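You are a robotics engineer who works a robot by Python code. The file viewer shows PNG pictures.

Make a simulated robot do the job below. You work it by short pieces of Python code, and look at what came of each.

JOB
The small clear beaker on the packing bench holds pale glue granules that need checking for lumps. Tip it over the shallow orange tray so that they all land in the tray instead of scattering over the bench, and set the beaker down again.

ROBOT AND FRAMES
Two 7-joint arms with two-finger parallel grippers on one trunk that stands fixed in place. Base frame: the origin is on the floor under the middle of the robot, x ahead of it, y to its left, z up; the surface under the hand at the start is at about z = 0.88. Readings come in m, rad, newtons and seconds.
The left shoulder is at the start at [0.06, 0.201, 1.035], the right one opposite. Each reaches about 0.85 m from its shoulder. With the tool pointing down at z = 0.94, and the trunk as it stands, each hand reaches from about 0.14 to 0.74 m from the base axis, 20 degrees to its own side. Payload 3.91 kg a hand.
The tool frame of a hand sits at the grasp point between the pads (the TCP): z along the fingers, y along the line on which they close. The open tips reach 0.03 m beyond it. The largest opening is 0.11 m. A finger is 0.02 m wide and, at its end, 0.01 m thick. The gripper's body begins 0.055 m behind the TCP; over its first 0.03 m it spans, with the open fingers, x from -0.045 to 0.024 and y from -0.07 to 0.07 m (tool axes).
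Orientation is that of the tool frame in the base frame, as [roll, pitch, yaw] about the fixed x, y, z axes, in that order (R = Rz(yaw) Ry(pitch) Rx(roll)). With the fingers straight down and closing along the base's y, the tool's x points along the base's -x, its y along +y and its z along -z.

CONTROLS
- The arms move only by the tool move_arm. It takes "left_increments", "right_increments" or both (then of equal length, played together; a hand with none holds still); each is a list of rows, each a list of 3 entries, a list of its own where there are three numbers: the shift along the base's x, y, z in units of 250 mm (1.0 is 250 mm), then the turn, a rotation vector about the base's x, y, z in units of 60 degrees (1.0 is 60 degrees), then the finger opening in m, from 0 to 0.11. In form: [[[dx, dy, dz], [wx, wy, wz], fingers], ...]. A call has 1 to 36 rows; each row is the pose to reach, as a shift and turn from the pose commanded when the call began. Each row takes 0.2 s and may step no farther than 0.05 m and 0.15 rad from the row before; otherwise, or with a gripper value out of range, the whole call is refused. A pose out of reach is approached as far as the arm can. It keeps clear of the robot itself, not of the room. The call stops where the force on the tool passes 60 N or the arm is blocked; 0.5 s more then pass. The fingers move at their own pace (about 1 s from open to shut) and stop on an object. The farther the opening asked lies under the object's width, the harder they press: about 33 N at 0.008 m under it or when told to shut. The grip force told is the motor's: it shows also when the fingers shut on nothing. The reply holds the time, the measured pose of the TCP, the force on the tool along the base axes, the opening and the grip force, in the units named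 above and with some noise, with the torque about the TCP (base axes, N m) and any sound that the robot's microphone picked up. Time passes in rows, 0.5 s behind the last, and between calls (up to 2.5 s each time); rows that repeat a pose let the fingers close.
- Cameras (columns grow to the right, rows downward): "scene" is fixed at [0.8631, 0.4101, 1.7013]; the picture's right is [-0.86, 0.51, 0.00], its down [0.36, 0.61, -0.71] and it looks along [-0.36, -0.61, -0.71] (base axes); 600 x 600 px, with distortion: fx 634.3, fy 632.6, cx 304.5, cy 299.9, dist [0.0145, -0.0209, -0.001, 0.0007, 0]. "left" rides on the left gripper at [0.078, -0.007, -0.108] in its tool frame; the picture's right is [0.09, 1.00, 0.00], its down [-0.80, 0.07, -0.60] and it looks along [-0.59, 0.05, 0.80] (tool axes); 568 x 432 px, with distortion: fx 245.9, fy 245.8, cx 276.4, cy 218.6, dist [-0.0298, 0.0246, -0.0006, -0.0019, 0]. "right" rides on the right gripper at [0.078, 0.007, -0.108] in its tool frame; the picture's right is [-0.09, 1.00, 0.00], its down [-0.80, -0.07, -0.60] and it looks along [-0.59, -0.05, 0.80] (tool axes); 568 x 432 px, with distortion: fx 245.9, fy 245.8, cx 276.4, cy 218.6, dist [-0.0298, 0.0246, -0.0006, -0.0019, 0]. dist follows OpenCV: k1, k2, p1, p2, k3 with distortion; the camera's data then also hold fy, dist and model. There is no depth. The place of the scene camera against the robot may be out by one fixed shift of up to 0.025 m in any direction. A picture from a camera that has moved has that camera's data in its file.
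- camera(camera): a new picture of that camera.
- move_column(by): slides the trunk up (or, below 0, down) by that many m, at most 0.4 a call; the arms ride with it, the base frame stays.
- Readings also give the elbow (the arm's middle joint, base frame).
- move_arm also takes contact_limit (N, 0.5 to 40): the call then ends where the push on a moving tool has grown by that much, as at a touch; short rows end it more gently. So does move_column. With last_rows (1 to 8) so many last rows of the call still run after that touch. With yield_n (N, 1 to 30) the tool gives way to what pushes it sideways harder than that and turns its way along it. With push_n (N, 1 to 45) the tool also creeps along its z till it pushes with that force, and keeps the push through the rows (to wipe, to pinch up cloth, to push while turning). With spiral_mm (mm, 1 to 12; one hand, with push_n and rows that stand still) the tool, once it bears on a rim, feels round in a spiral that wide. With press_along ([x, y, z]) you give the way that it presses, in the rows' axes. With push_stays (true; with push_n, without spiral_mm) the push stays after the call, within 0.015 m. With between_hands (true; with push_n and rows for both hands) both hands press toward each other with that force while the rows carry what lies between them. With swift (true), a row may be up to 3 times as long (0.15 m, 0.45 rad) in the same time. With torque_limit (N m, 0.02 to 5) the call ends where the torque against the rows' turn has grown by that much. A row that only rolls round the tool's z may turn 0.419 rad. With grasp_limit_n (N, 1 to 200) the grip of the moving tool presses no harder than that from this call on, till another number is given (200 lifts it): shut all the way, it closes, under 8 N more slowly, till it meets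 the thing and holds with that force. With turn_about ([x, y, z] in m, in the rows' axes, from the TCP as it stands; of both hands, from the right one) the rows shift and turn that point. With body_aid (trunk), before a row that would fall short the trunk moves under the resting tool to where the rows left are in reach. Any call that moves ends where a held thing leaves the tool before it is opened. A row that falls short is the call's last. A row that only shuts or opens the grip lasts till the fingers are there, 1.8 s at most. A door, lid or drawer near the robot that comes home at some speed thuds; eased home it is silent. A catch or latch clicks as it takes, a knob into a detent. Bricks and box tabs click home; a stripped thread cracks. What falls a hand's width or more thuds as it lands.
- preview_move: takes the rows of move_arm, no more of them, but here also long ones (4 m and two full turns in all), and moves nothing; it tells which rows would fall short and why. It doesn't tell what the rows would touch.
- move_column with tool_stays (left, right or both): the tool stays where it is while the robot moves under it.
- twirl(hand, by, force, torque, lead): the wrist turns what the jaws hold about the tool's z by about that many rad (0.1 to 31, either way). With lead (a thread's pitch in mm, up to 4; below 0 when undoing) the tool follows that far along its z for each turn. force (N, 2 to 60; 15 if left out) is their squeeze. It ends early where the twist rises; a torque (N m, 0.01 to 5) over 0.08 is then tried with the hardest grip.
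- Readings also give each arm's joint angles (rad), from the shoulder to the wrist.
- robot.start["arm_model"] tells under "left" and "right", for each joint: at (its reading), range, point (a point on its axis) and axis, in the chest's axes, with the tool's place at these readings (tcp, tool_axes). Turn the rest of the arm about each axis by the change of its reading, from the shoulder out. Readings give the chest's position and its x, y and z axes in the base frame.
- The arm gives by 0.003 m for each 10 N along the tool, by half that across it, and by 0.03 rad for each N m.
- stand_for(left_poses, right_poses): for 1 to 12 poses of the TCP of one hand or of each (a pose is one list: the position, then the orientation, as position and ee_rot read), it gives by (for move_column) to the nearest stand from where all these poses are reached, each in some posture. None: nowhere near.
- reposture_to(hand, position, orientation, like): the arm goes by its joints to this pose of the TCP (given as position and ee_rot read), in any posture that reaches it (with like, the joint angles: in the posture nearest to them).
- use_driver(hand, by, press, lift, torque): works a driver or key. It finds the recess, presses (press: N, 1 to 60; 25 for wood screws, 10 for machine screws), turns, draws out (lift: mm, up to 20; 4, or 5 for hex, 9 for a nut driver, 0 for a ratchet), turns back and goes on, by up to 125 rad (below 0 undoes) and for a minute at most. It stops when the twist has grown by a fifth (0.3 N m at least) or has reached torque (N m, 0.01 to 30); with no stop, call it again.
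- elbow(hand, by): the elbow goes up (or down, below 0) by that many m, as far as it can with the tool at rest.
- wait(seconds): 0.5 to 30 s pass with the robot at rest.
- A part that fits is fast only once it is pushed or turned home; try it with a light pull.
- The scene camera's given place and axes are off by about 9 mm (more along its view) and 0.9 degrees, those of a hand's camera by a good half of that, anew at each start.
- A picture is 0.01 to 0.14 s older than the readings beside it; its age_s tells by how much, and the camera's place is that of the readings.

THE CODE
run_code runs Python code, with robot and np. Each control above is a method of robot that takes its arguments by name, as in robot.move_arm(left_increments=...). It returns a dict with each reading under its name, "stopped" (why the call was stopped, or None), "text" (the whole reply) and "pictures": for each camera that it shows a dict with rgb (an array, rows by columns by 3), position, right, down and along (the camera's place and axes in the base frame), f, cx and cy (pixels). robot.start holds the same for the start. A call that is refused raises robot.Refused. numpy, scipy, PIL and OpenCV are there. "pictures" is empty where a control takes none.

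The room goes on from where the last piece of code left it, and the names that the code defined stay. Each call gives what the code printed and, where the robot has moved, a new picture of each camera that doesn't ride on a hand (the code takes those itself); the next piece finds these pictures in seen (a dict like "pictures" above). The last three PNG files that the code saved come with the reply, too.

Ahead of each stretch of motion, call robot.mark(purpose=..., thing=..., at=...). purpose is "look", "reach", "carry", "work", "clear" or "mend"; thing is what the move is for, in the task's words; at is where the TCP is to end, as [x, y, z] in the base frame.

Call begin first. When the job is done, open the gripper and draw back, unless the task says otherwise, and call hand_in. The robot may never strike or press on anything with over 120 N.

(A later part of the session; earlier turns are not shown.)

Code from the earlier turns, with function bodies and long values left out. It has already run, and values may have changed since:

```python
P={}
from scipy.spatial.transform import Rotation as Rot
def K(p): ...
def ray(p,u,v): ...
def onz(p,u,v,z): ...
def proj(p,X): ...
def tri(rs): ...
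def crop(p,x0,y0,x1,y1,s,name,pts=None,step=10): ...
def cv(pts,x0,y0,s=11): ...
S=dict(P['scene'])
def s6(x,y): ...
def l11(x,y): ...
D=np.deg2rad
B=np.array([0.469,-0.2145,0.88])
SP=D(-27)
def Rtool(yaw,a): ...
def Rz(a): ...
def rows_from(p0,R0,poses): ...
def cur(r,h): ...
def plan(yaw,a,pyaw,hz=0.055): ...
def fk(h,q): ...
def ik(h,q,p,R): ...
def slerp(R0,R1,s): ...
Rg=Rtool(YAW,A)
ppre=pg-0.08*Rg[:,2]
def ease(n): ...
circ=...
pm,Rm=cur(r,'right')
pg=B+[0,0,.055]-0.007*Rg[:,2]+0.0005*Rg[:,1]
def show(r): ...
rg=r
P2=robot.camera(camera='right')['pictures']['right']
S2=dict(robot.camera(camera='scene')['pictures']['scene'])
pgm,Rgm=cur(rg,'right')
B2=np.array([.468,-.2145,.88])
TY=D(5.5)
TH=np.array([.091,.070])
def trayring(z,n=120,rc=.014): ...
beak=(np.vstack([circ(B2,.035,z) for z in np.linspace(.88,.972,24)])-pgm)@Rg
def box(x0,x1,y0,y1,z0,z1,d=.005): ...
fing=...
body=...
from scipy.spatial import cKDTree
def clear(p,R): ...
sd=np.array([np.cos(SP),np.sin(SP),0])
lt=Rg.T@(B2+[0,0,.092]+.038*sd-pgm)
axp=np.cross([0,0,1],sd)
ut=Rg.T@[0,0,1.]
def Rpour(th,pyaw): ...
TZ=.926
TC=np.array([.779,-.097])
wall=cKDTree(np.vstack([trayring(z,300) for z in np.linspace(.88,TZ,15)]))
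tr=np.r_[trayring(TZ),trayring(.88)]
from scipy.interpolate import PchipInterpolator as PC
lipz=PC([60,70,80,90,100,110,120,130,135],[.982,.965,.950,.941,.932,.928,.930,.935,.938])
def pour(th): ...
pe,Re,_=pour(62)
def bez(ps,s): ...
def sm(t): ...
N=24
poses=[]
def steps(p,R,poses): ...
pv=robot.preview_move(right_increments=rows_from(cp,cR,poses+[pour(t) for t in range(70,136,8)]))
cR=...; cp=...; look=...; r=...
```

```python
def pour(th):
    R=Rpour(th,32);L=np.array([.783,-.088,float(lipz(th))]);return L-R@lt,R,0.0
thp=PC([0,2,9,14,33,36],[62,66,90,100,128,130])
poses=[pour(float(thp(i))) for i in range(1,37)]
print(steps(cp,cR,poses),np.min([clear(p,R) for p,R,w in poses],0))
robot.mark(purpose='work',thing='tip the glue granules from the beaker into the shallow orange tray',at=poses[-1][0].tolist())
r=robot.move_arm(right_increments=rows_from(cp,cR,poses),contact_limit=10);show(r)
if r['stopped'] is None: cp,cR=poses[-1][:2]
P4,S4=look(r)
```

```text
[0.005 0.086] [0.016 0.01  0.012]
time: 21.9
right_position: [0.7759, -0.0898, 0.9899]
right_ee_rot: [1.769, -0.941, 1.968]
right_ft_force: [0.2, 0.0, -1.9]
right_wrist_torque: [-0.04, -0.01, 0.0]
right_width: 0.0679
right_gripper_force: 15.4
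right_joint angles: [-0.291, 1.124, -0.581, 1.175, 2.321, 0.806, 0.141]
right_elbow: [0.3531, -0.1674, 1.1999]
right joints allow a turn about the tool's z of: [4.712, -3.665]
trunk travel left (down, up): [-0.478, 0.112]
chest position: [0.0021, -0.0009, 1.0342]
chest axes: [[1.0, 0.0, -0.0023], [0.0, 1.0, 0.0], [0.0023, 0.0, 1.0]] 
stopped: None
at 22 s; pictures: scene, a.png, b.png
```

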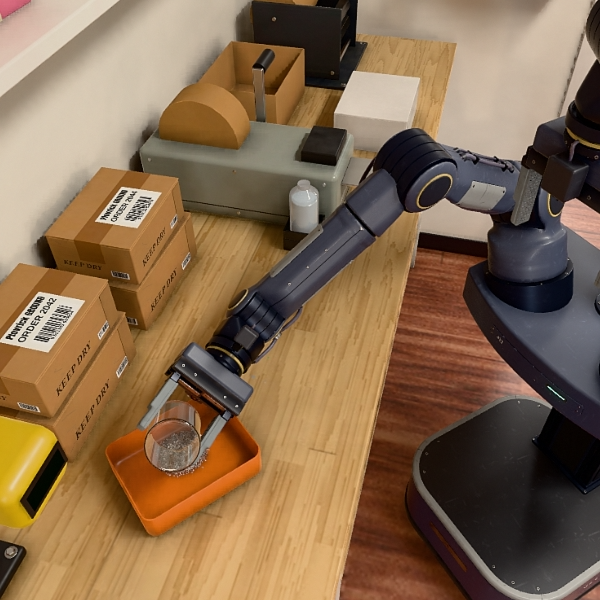

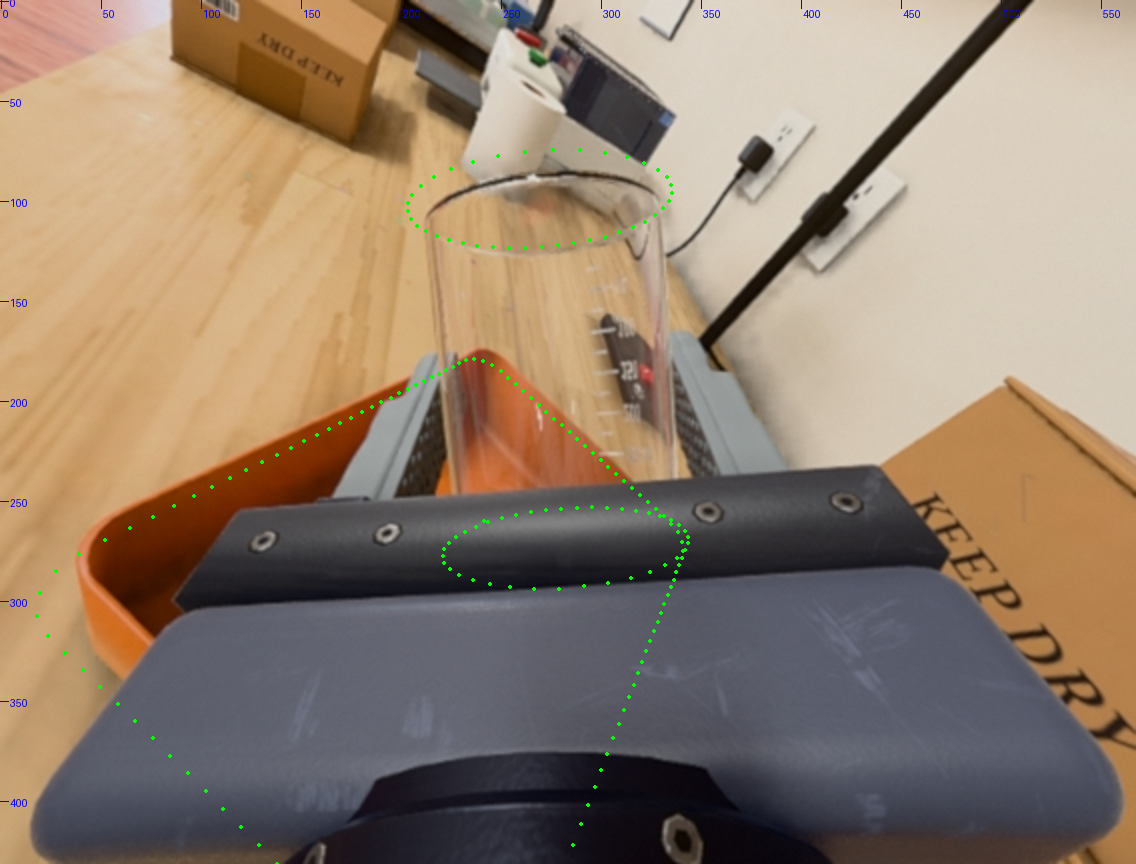

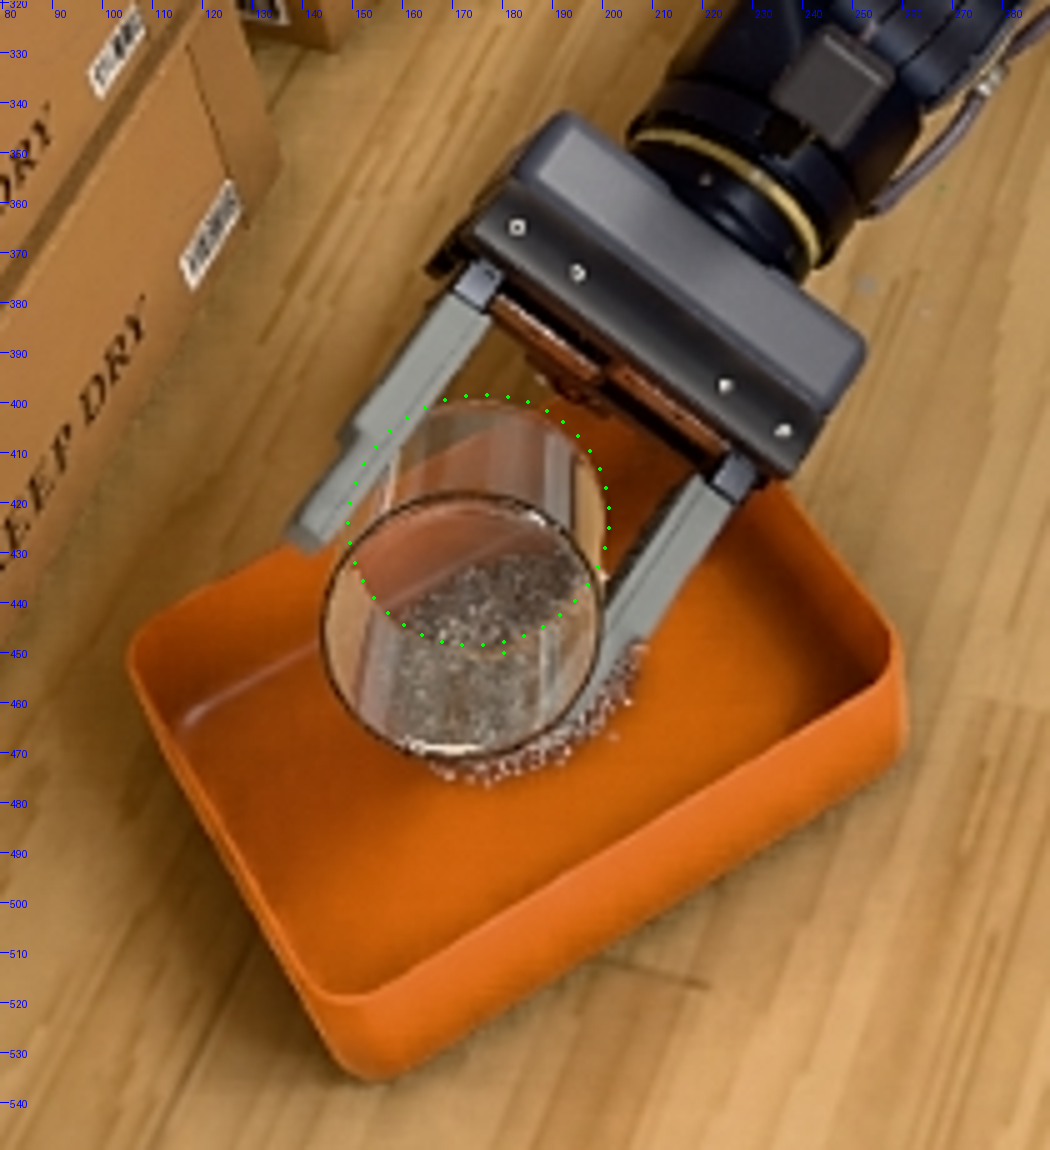

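```python
def avg(c,n=4):
    ps=[robot.camera(camera=c)['pictures'][c] for _ in range(n)]
    p=dict(ps[-1]);p['rgb']=np.mean([q['rgb'] for q in ps],0).astype(np.uint8);return p
pm,Rm=cur(r,'right')
Ln=avg('left');Sn=avg('scene');Rn=avg('right')
crop(Ln,130,200,250,290,8,'a.png',pts=proj(Ln,pm+Rm@lt))
crop(Sn,130,390,225,490,10,'b.png')
crop(Rn,195,75,355,255,6,'c.png')
```

```text
at 22 s; pictures: a.png, b.png, c.png
```

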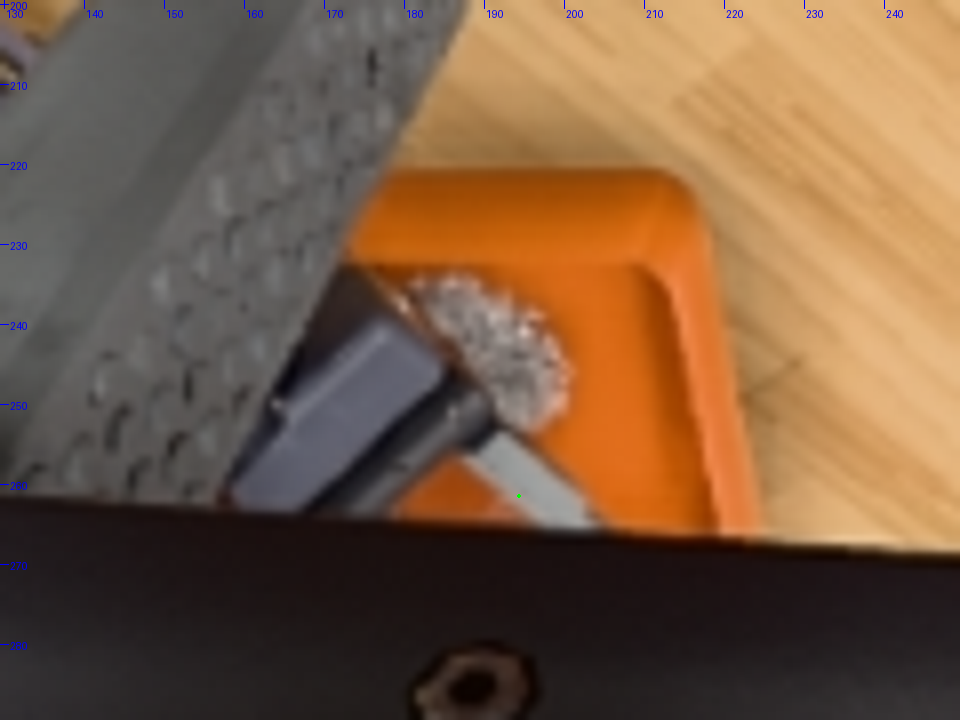

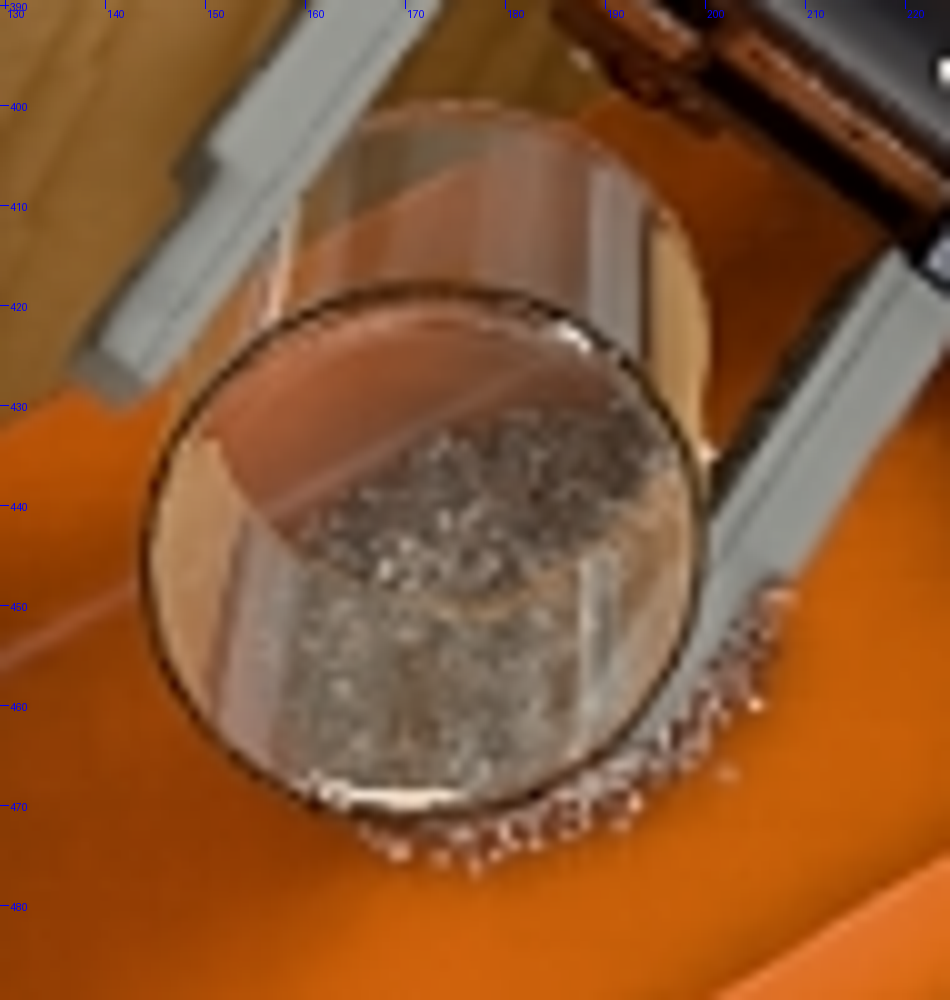

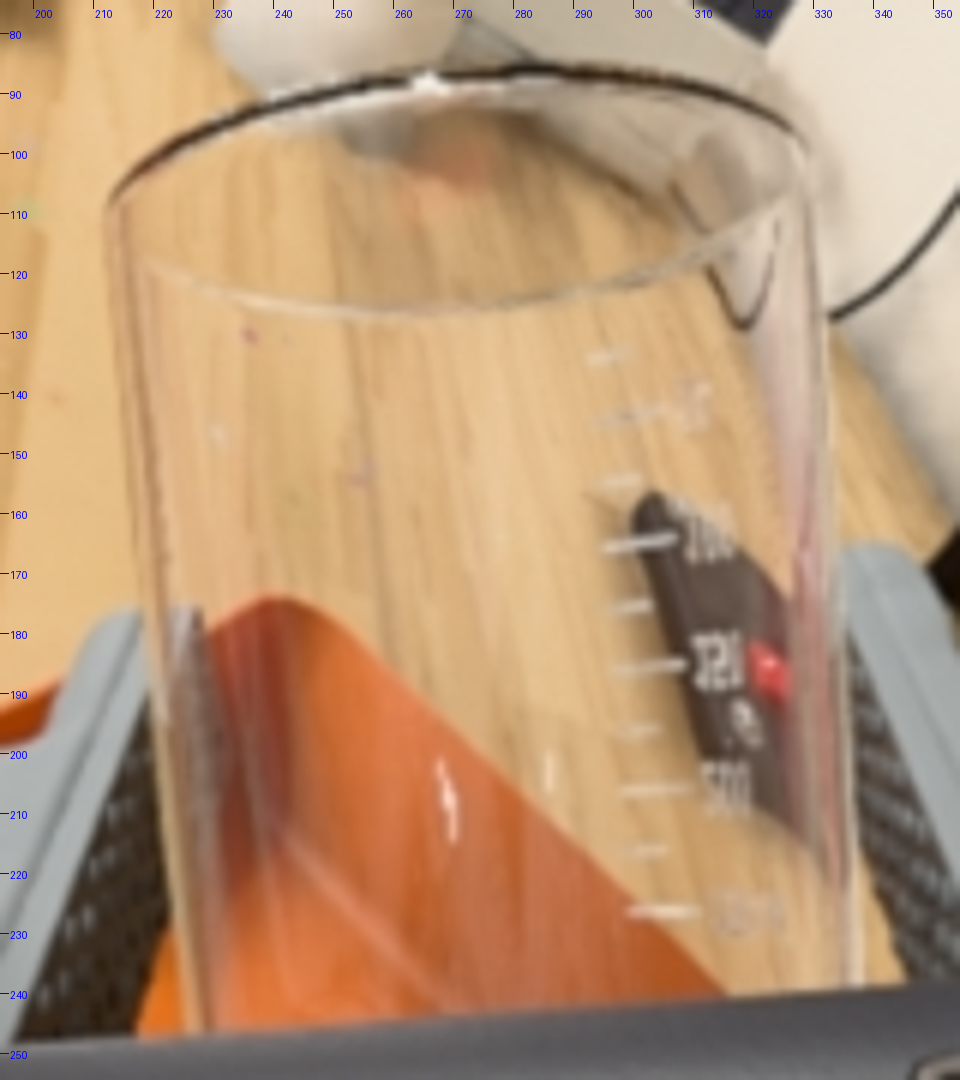

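```python
pab=pg+[0,0,.008]
N=32;poses=[]
def trap(t,a=.2):
    t=np.clip(t,0,1);v=1/(1-a)
    return v*t*t/(2*a) if t<a else (1-v*(1-t)**2/(2*a) if t>1-a else v*(t-a/2))
for t in np.arange(1,N+1)/N:
    sxy=sm((t-.17)/.73)
    p=cp+(pab-cp)*sxy
    p[2]=cp[2]+(1.025-cp[2])*sm(t/.3)+(pab[2]-1.025)*sm((t-.55)/.45)
    poses.append((p,slerp(cR,Rg,trap(t/.78)),0.0))
print(steps(cp,cR,poses))
q=r['right_joint angles'];cl=[]
for p,R,w in poses:
    q,e=ik('right',q,p,R);cl.append(clear(p,R).min())
    print(p,clear(p,R),'tilt',np.degrees(np.arccos(np.clip((R@ut)[2],-1,1))).round(),'lip',p+R@lt,q.round(2))
pv=robot.preview_move(right_increments=rows_from(cp,cR,poses+[(pg,Rg,0.),(ppre,Rg,.11)]));print(pv['text'])
```

```text
[0.022 0.124]
[ 0.778 -0.089  0.99 ] [0.051 0.034 0.013] tilt 129.0 lip [ 0.783 -0.089  0.936] [-0.28  1.14 -0.58  1.15  2.32  0.8   0.14]
[ 0.778 -0.089  0.993] [0.053 0.036 0.015] tilt 128.0 lip [ 0.784 -0.09   0.939] [-0.29  1.14 -0.59  1.14  2.3   0.8   0.13]
[ 0.778 -0.089  0.997] [0.056 0.04  0.018] tilt 125.0 lip [ 0.785 -0.093  0.944] [-0.3   1.13 -0.61  1.14  2.27  0.8   0.11]
[ 0.778 -0.089  1.002] [0.059 0.044 0.022] tilt 121.0 lip [ 0.787 -0.097  0.95 ] [-0.31  1.13 -0.64  1.13  2.23  0.8   0.09]
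[ 0.778 -0.089  1.008] [0.063 0.049 0.027] tilt 116.0 lip [ 0.79  -0.102  0.957] [-0.32  1.13 -0.67  1.11  2.18  0.81  0.05]
[ 0.777 -0.089  1.013] [0.066 0.053 0.033] tilt 110.0 lip [ 0.792 -0.107  0.965] [-0.34  1.12 -0.71  1.1   2.13  0.81 -0.  ]
[ 0.774 -0.09   1.018] [0.067 0.057 0.039] tilt 103.0 lip [ 0.791 -0.113  0.973] [-0.36  1.11 -0.75  1.11  2.09  0.82 -0.06]
[ 0.767 -0.093  1.022] [0.066 0.061 0.044] tilt 97.0 lip [ 0.788 -0.119  0.981] [-0.38  1.1  -0.79  1.13  2.05  0.84 -0.14]
[ 0.758 -0.097  1.025] [0.063 0.066 0.047] tilt 91.0 lip [ 0.782 -0.127  0.987] [-0.4   1.08 -0.82  1.17  2.02  0.85 -0.23]
[ 0.746 -0.101  1.025] [0.059 0.062 0.05 ] tilt 84.0 lip [ 0.773 -0.134  0.992] [-0.43  1.05 -0.86  1.22  2.    0.87 -0.34]
[ 0.733 -0.107  1.025] [0.056 0.057 0.055] tilt 78.0 lip [ 0.762 -0.142  0.997] [-0.46  1.03 -0.9   1.28  1.99  0.88 -0.46]
[ 0.717 -0.113  1.025] [0.051 0.052 0.063] tilt 71.0 lip [ 0.749 -0.15   1.003] [-0.5   1.   -0.93  1.35  1.97  0.9  -0.58]
[ 0.7   -0.12   1.025] [0.042 0.05  0.076] tilt 64.0 lip [ 0.734 -0.158  1.008] [-0.54  0.97 -0.97  1.42  1.96  0.91 -0.71]
[ 0.682 -0.127  1.025] [0.037 0.046 0.091] tilt 57.0 lip [ 0.718 -0.166  1.014] [-0.58  0.94 -1.02  1.5   1.95  0.91 -0.85]
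[ 0.663 -0.135  1.025] [0.038 0.049 0.101] tilt 51.0 lip [ 0.7   -0.173  1.02 ] [-0.63  0.91 -1.06  1.58  1.94  0.92 -0.99]
[ 0.643 -0.143  1.025] [0.044 0.058 0.105] tilt 44.0 lip [ 0.682 -0.18   1.026] [-0.68  0.88 -1.11  1.66  1.94  0.92 -1.13]
[ 0.623 -0.151  1.025] [0.055 0.072 0.109] tilt 37.0 lip [ 0.663 -0.187  1.032] [-0.73  0.85 -1.16  1.74  1.93  0.92 -1.28]
[ 0.603 -0.16   1.025] [0.069 0.088 0.104] tilt 30.0 lip [ 0.644 -0.192  1.037] [-0.78  0.83 -1.21  1.82  1.93  0.92 -1.42]
[ 0.583 -0.168  1.023] [0.07  0.099 0.099] tilt 24.0 lip [ 0.624 -0.197  1.041] [-0.83  0.81 -1.26  1.9   1.95  0.92 -1.58]
[ 0.563 -0.176  1.019] [0.068 0.099 0.093] tilt 17.0 lip [ 0.605 -0.201  1.042] [-0.87  0.8  -1.32  1.97  1.97  0.93 -1.75]
[ 0.545 -0.183  1.014] [0.065 0.098 0.087] tilt 11.0 lip [ 0.586 -0.205  1.041] [-0.91  0.8  -1.36  2.05  2.    0.94 -1.9 ]
[ 0.528 -0.19   1.007] [0.061 0.095 0.081] tilt 6.0 lip [ 0.568 -0.209  1.037] [-0.93  0.8  -1.4   2.11  2.03  0.97 -2.04]
[ 0.512 -0.197  1.   ] [0.055 0.09  0.074] tilt 3.0 lip [ 0.552 -0.213  1.032] [-0.94  0.81 -1.43  2.17  2.06  1.   -2.15]
[ 0.498 -0.202  0.992] [0.049 0.084 0.066] tilt 1.0 lip [ 0.538 -0.218  1.025] [-0.93  0.81 -1.44  2.23  2.08  1.04 -2.24]
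[ 0.485 -0.207  0.984] [0.041 0.076 0.058] tilt 0.0 lip [ 0.525 -0.222  1.017] [-0.91  0.81 -1.45  2.27  2.1   1.07 -2.3 ]
[ 0.476 -0.211  0.976] [0.033 0.068 0.05 ] tilt 0.0 lip [ 0.516 -0.226  1.009] [-0.88  0.82 -1.44  2.3   2.11  1.11 -2.35]
[ 0.469 -0.214  0.968] [0.025 0.061 0.042] tilt 0.0 lip [ 0.508 -0.229  1.001] [-0.85  0.82 -1.43  2.32  2.13  1.14 -2.39]
[ 0.464 -0.216  0.961] [0.018 0.054 0.035] tilt 0.0 lip [ 0.504 -0.231  0.994] [-0.83  0.84 -1.41  2.34  2.15  1.17 -2.42]
[ 0.463 -0.216  0.955] [0.012 0.048 0.029] tilt 0.0 lip [ 0.503 -0.231  0.988] [-0.8   0.85 -1.39  2.34  2.16  1.18 -2.44]
[ 0.463 -0.216  0.951] [0.007 0.043 0.025] tilt 0.0 lip [ 0.503 -0.231  0.983] [-0.78  0.86 -1.37  2.35  2.18  1.2  -2.45]
[ 0.463 -0.216  0.948] [0.004 0.04  0.022] tilt 0.0 lip [ 0.503 -0.231  0.98 ] [-0.77  0.87 -1.36  2.35  2.19  1.2  -2.46]
[ 0.463 -0.216  0.947] [0.003 0.039 0.021] tilt 0.0 lip [ 0.503 -0.231  0.979] [-0.77  0.87 -1.36  2.35  2.19  1.21 -2.46]
every row is in reach
at 22 s; pictures: scene
```

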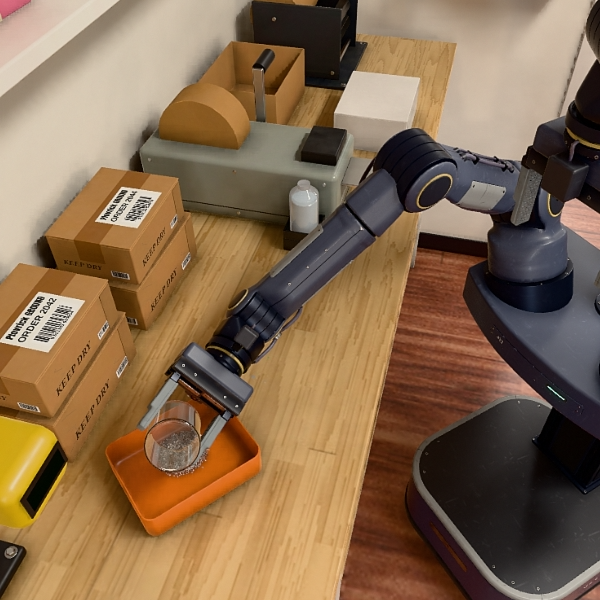

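```python
robot.mark(purpose='carry',thing='empty beaker back to its place on the bench',at=pg.tolist())
r=robot.move_arm(right_increments=rows_from(cp,cR,poses));show(r)
if r['stopped'] is None: cp,cR=poses[-1][:2]
Rn=avg('right');Sn=avg('scene')
crop(Rn,170,60,390,260,5,'a.png')
crop(Sn,80,220,420,560,3,'b.png',step=20)
```

```text
time: 29.1
right_position: [0.4644, -0.2164, 0.9485]
right_ee_rot: [3.132, 1.05, -2.768]
right_ft_force: [-0.3, 0.3, -0.4]
right_wrist_torque: [-0.01, 0.0, -0.01]
right_width: 0.0679
right_gripper_force: 16.0
right_joint angles: [-0.78, 0.873, -1.379, 2.354, 2.187, 1.216, -2.45]
right_elbow: [0.2448, -0.1025, 1.2996]
right joints allow a turn about the tool's z of: [6.109, -1.222]
trunk travel left (down, up): [-0.478, 0.112]
chest position: [0.0016, 0.0008, 1.0346]
chest axes: [[1.0, 0.0, -0.0016], [0.0, 1.0, -0.0001], [0.0016, 0.0001, 1.0]] 
stopped: None
at 29 s; pictures: scene, a.png, b.png
```

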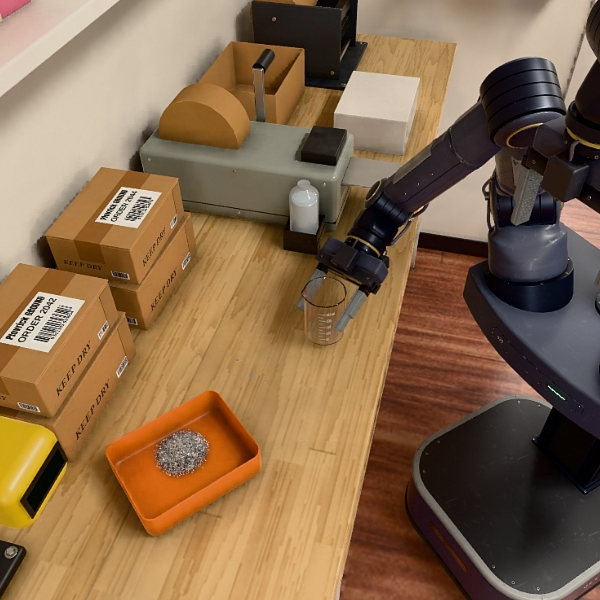

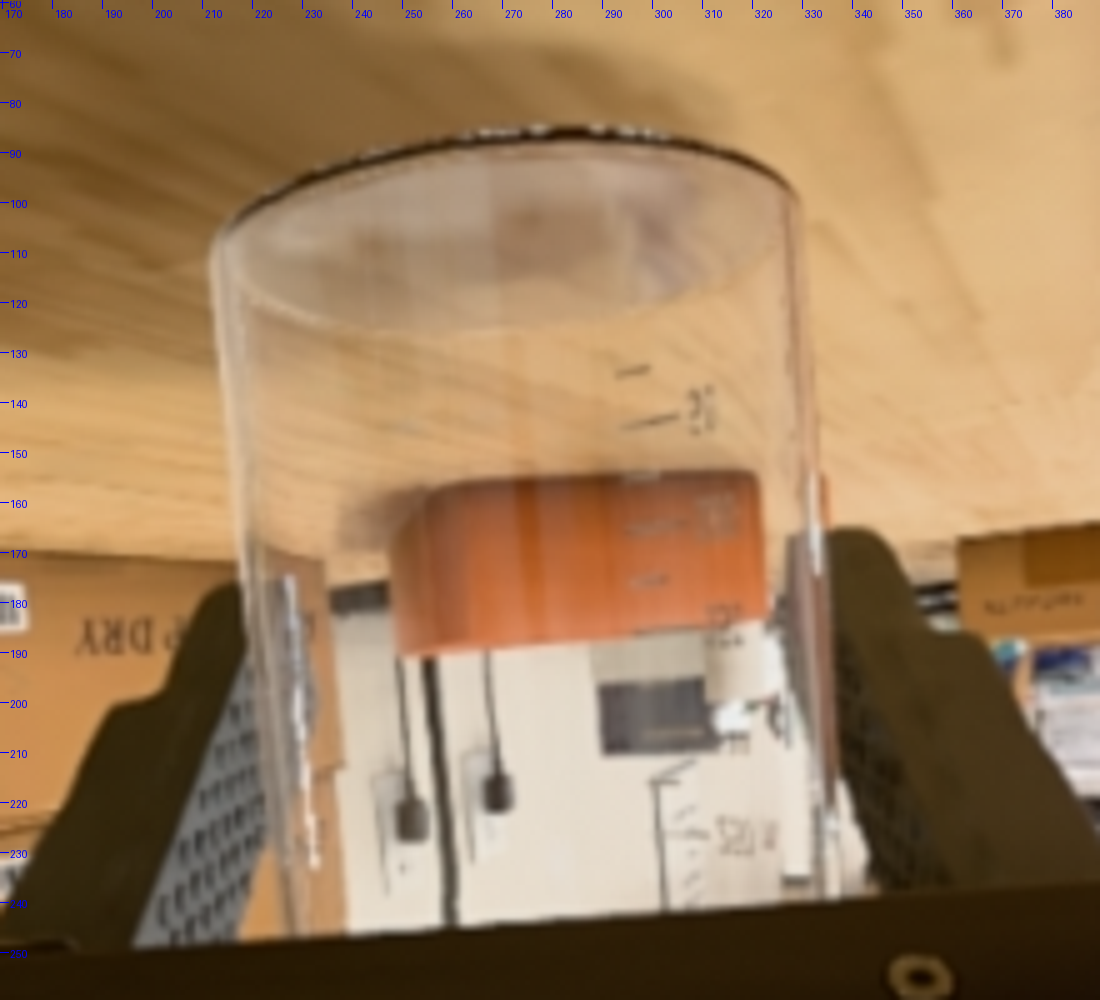

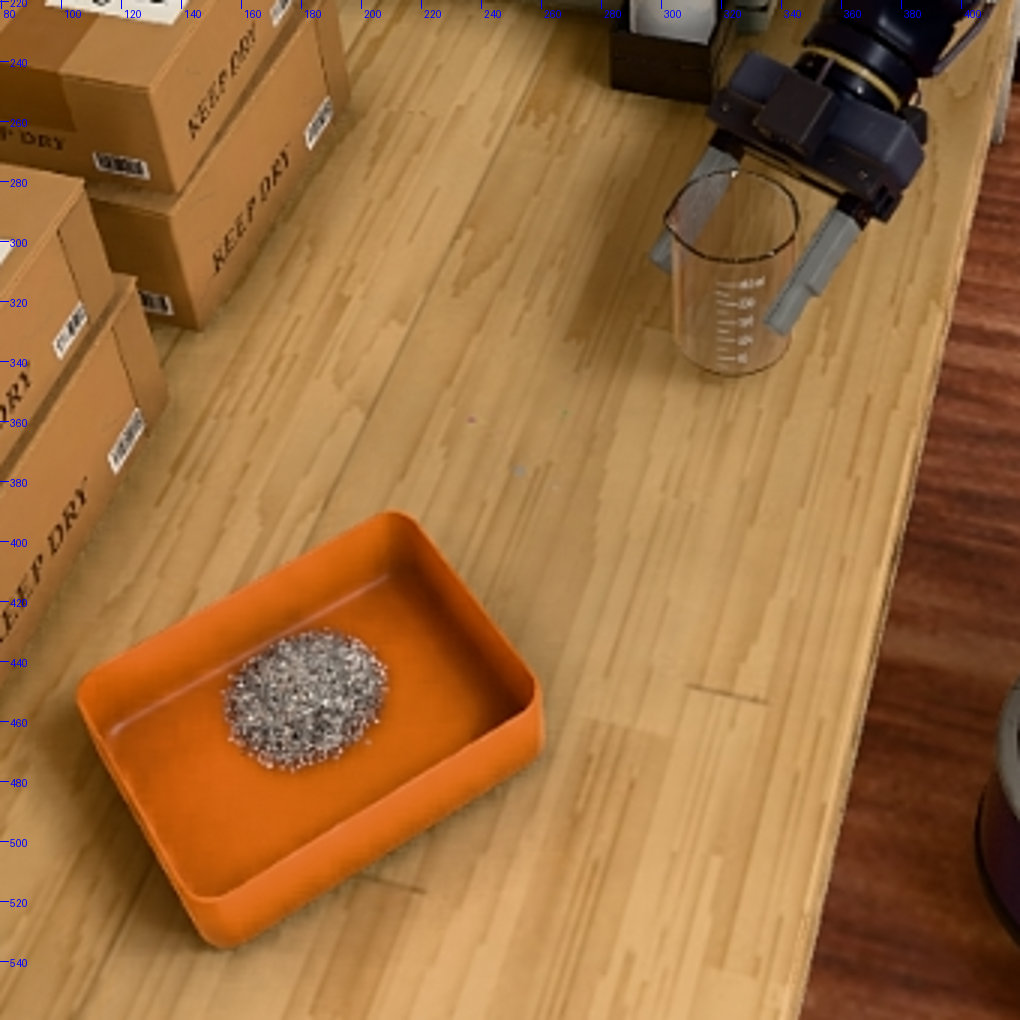

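```python
robot.mark(purpose='carry',thing='set the beaker down on the bench',at=pg.tolist())
poses=[(cp+[0,0,-d],Rg,0.0) for d in (.003,.006,.008,.0095,.011)]
r=robot.move_arm(right_increments=rows_from(cp,cR,poses),contact_limit=3);show(r)
```

```text
time: 30.7
right_position: [0.4618, -0.2169, 0.9381]
right_ee_rot: [-3.137, 1.052, -2.756]
right_ft_force: [0.7, -0.9, -0.5]
right_wrist_torque: [0.03, 0.01, -0.01]
right_width: 0.0679
right_gripper_force: 15.7
right_joint angles: [-0.749, 0.897, -1.347, 2.361, 2.222, 1.243, -2.485]
right_elbow: [0.2567, -0.1066, 1.2929]
right joints allow a turn about the tool's z of: [6.283, -1.222]
trunk travel left (down, up): [-0.478, 0.112]
chest position: [0.0015, 0.0007, 1.0345]
chest axes: [[1.0, 0.0, -0.0016], [0.0, 1.0, 0.0], [0.0016, 0.0, 1.0]]
stopped in row 5 (right hand): the force on the tool changed by as much as was asked; the commanded pose now lies on the row's line, as far along as the tool got 
stopped: stopped in row 5 (right hand): the force on the tool changed by as much as was asked; the commanded pose now lies on the row's line, as far along as the tool got
at 31 s; pictures: scene
```

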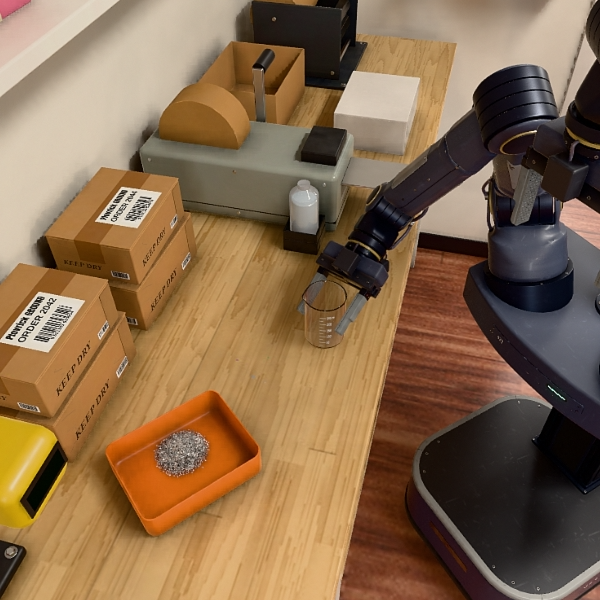

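```python
cp=np.array(r['right_position'])
pend=cp-0.085*Rg[:,2]+[0,0,.09]
poses=[(cp,Rg,.11)]+[(bez([cp,cp-0.085*Rg[:,2],pend],s),Rg,.11) for s in ease(10)]
pv=robot.preview_move(right_increments=rows_from(cp,cR,poses));print(pv['text'])
if 'every row is in reach' in pv['text']:
    robot.mark(purpose='clear',thing='small clear beaker',at=pend.tolist())
    r=robot.move_arm(right_increments=rows_from(cp,cR,poses));show(r)
    Sn=avg('scene');Sn['position']=S['position'];Ln=avg('left')
    crop(Sn,80,220,420,560,3,'a.png',step=20,pts=proj(Sn,circ(B,.034,.972)))
    crop(Ln,30,60,290,280,4,'b.png',step=20)
```

```text
every row is in reach
time: 34.5
right_position: [0.3943, -0.2433, 1.071]
right_ee_rot: [3.141, 1.051, -2.759]
right_ft_force: [-0.4, -0.1, -0.9]
right_wrist_torque: [-0.01, 0.02, 0.0]
right_width: 0.1102
right_gripper_force: 0.0
right_joint angles: [-1.335, 0.761, -2.189, 2.377, 1.616, 1.248, -2.054]
right_elbow: [0.1142, -0.074, 1.3428]
right joints allow a turn about the tool's z of: [5.061, -0.873]
trunk travel left (down, up): [-0.478, 0.112]
chest position: [0.0011, 0.0007, 1.0346]
chest axes: [[1.0, 0.0, -0.0012], [0.0, 1.0, 0.0], [0.0012, 0.0, 1.0]] 
stopped: None
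at 34 s; pictures: scene, a.png, b.png
```

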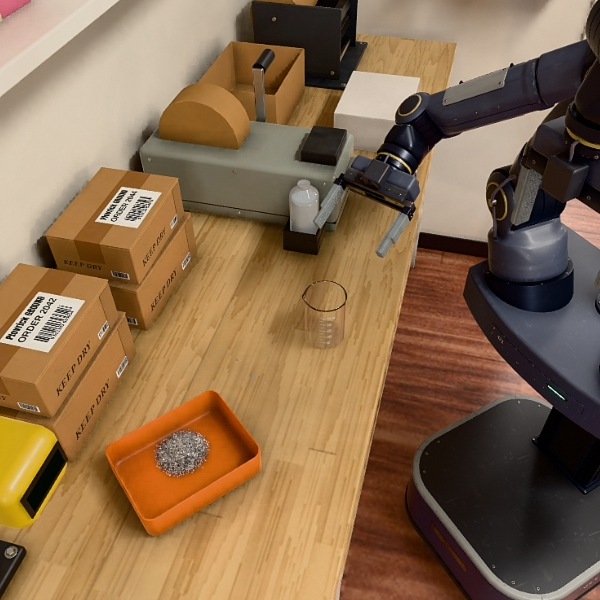

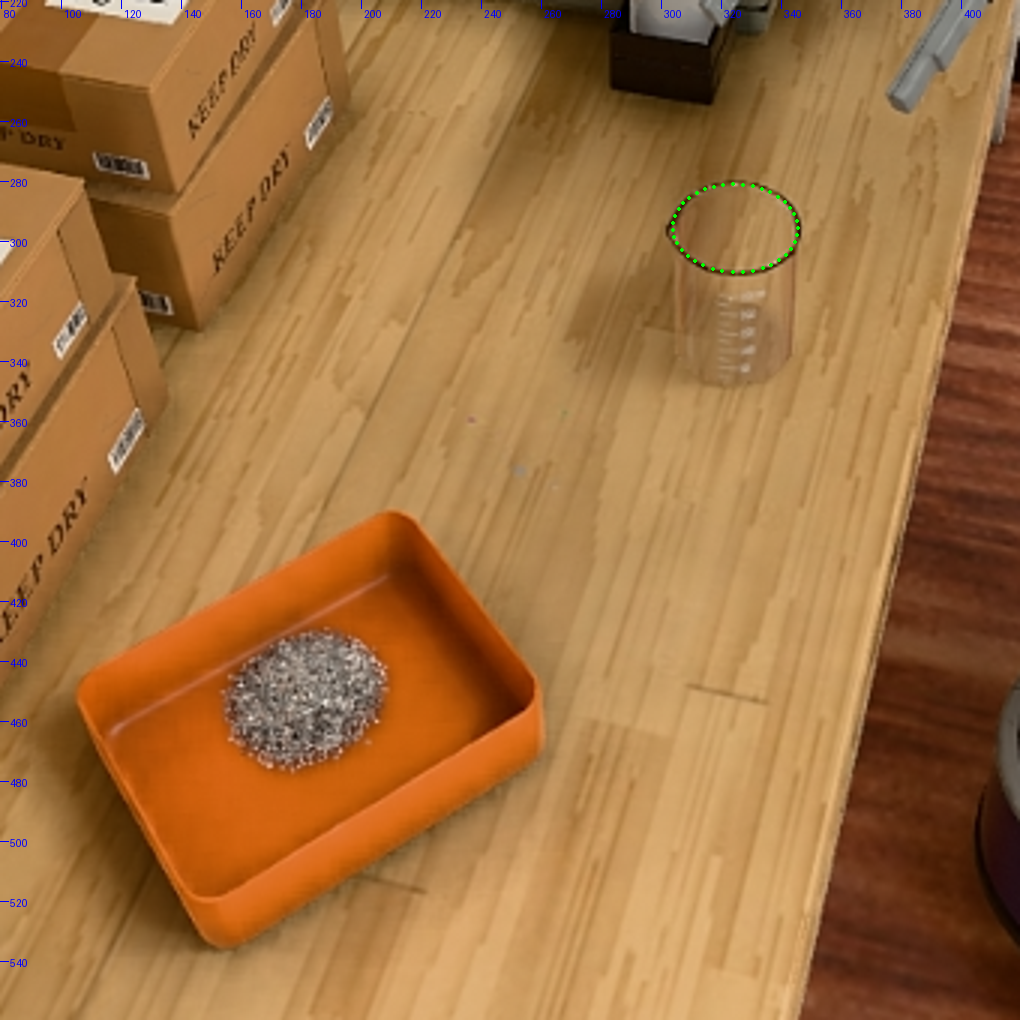

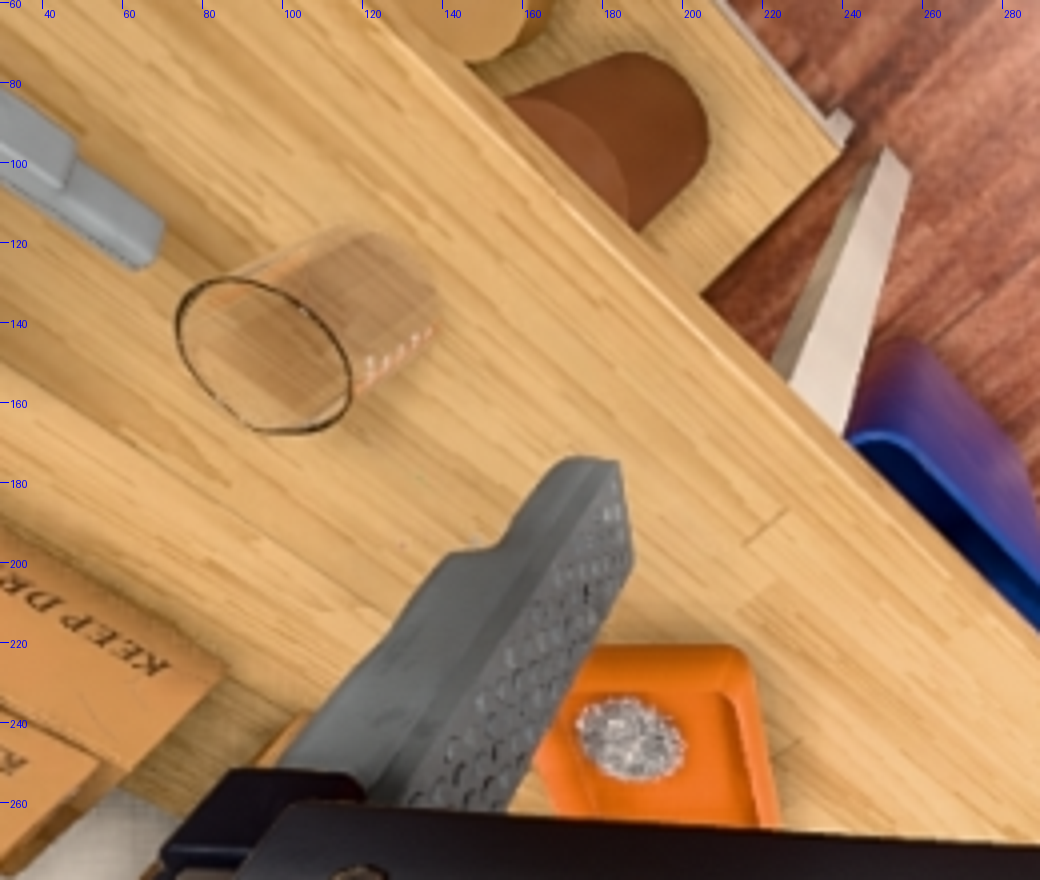

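Request:
hand_in()

```text
Handed in.
```

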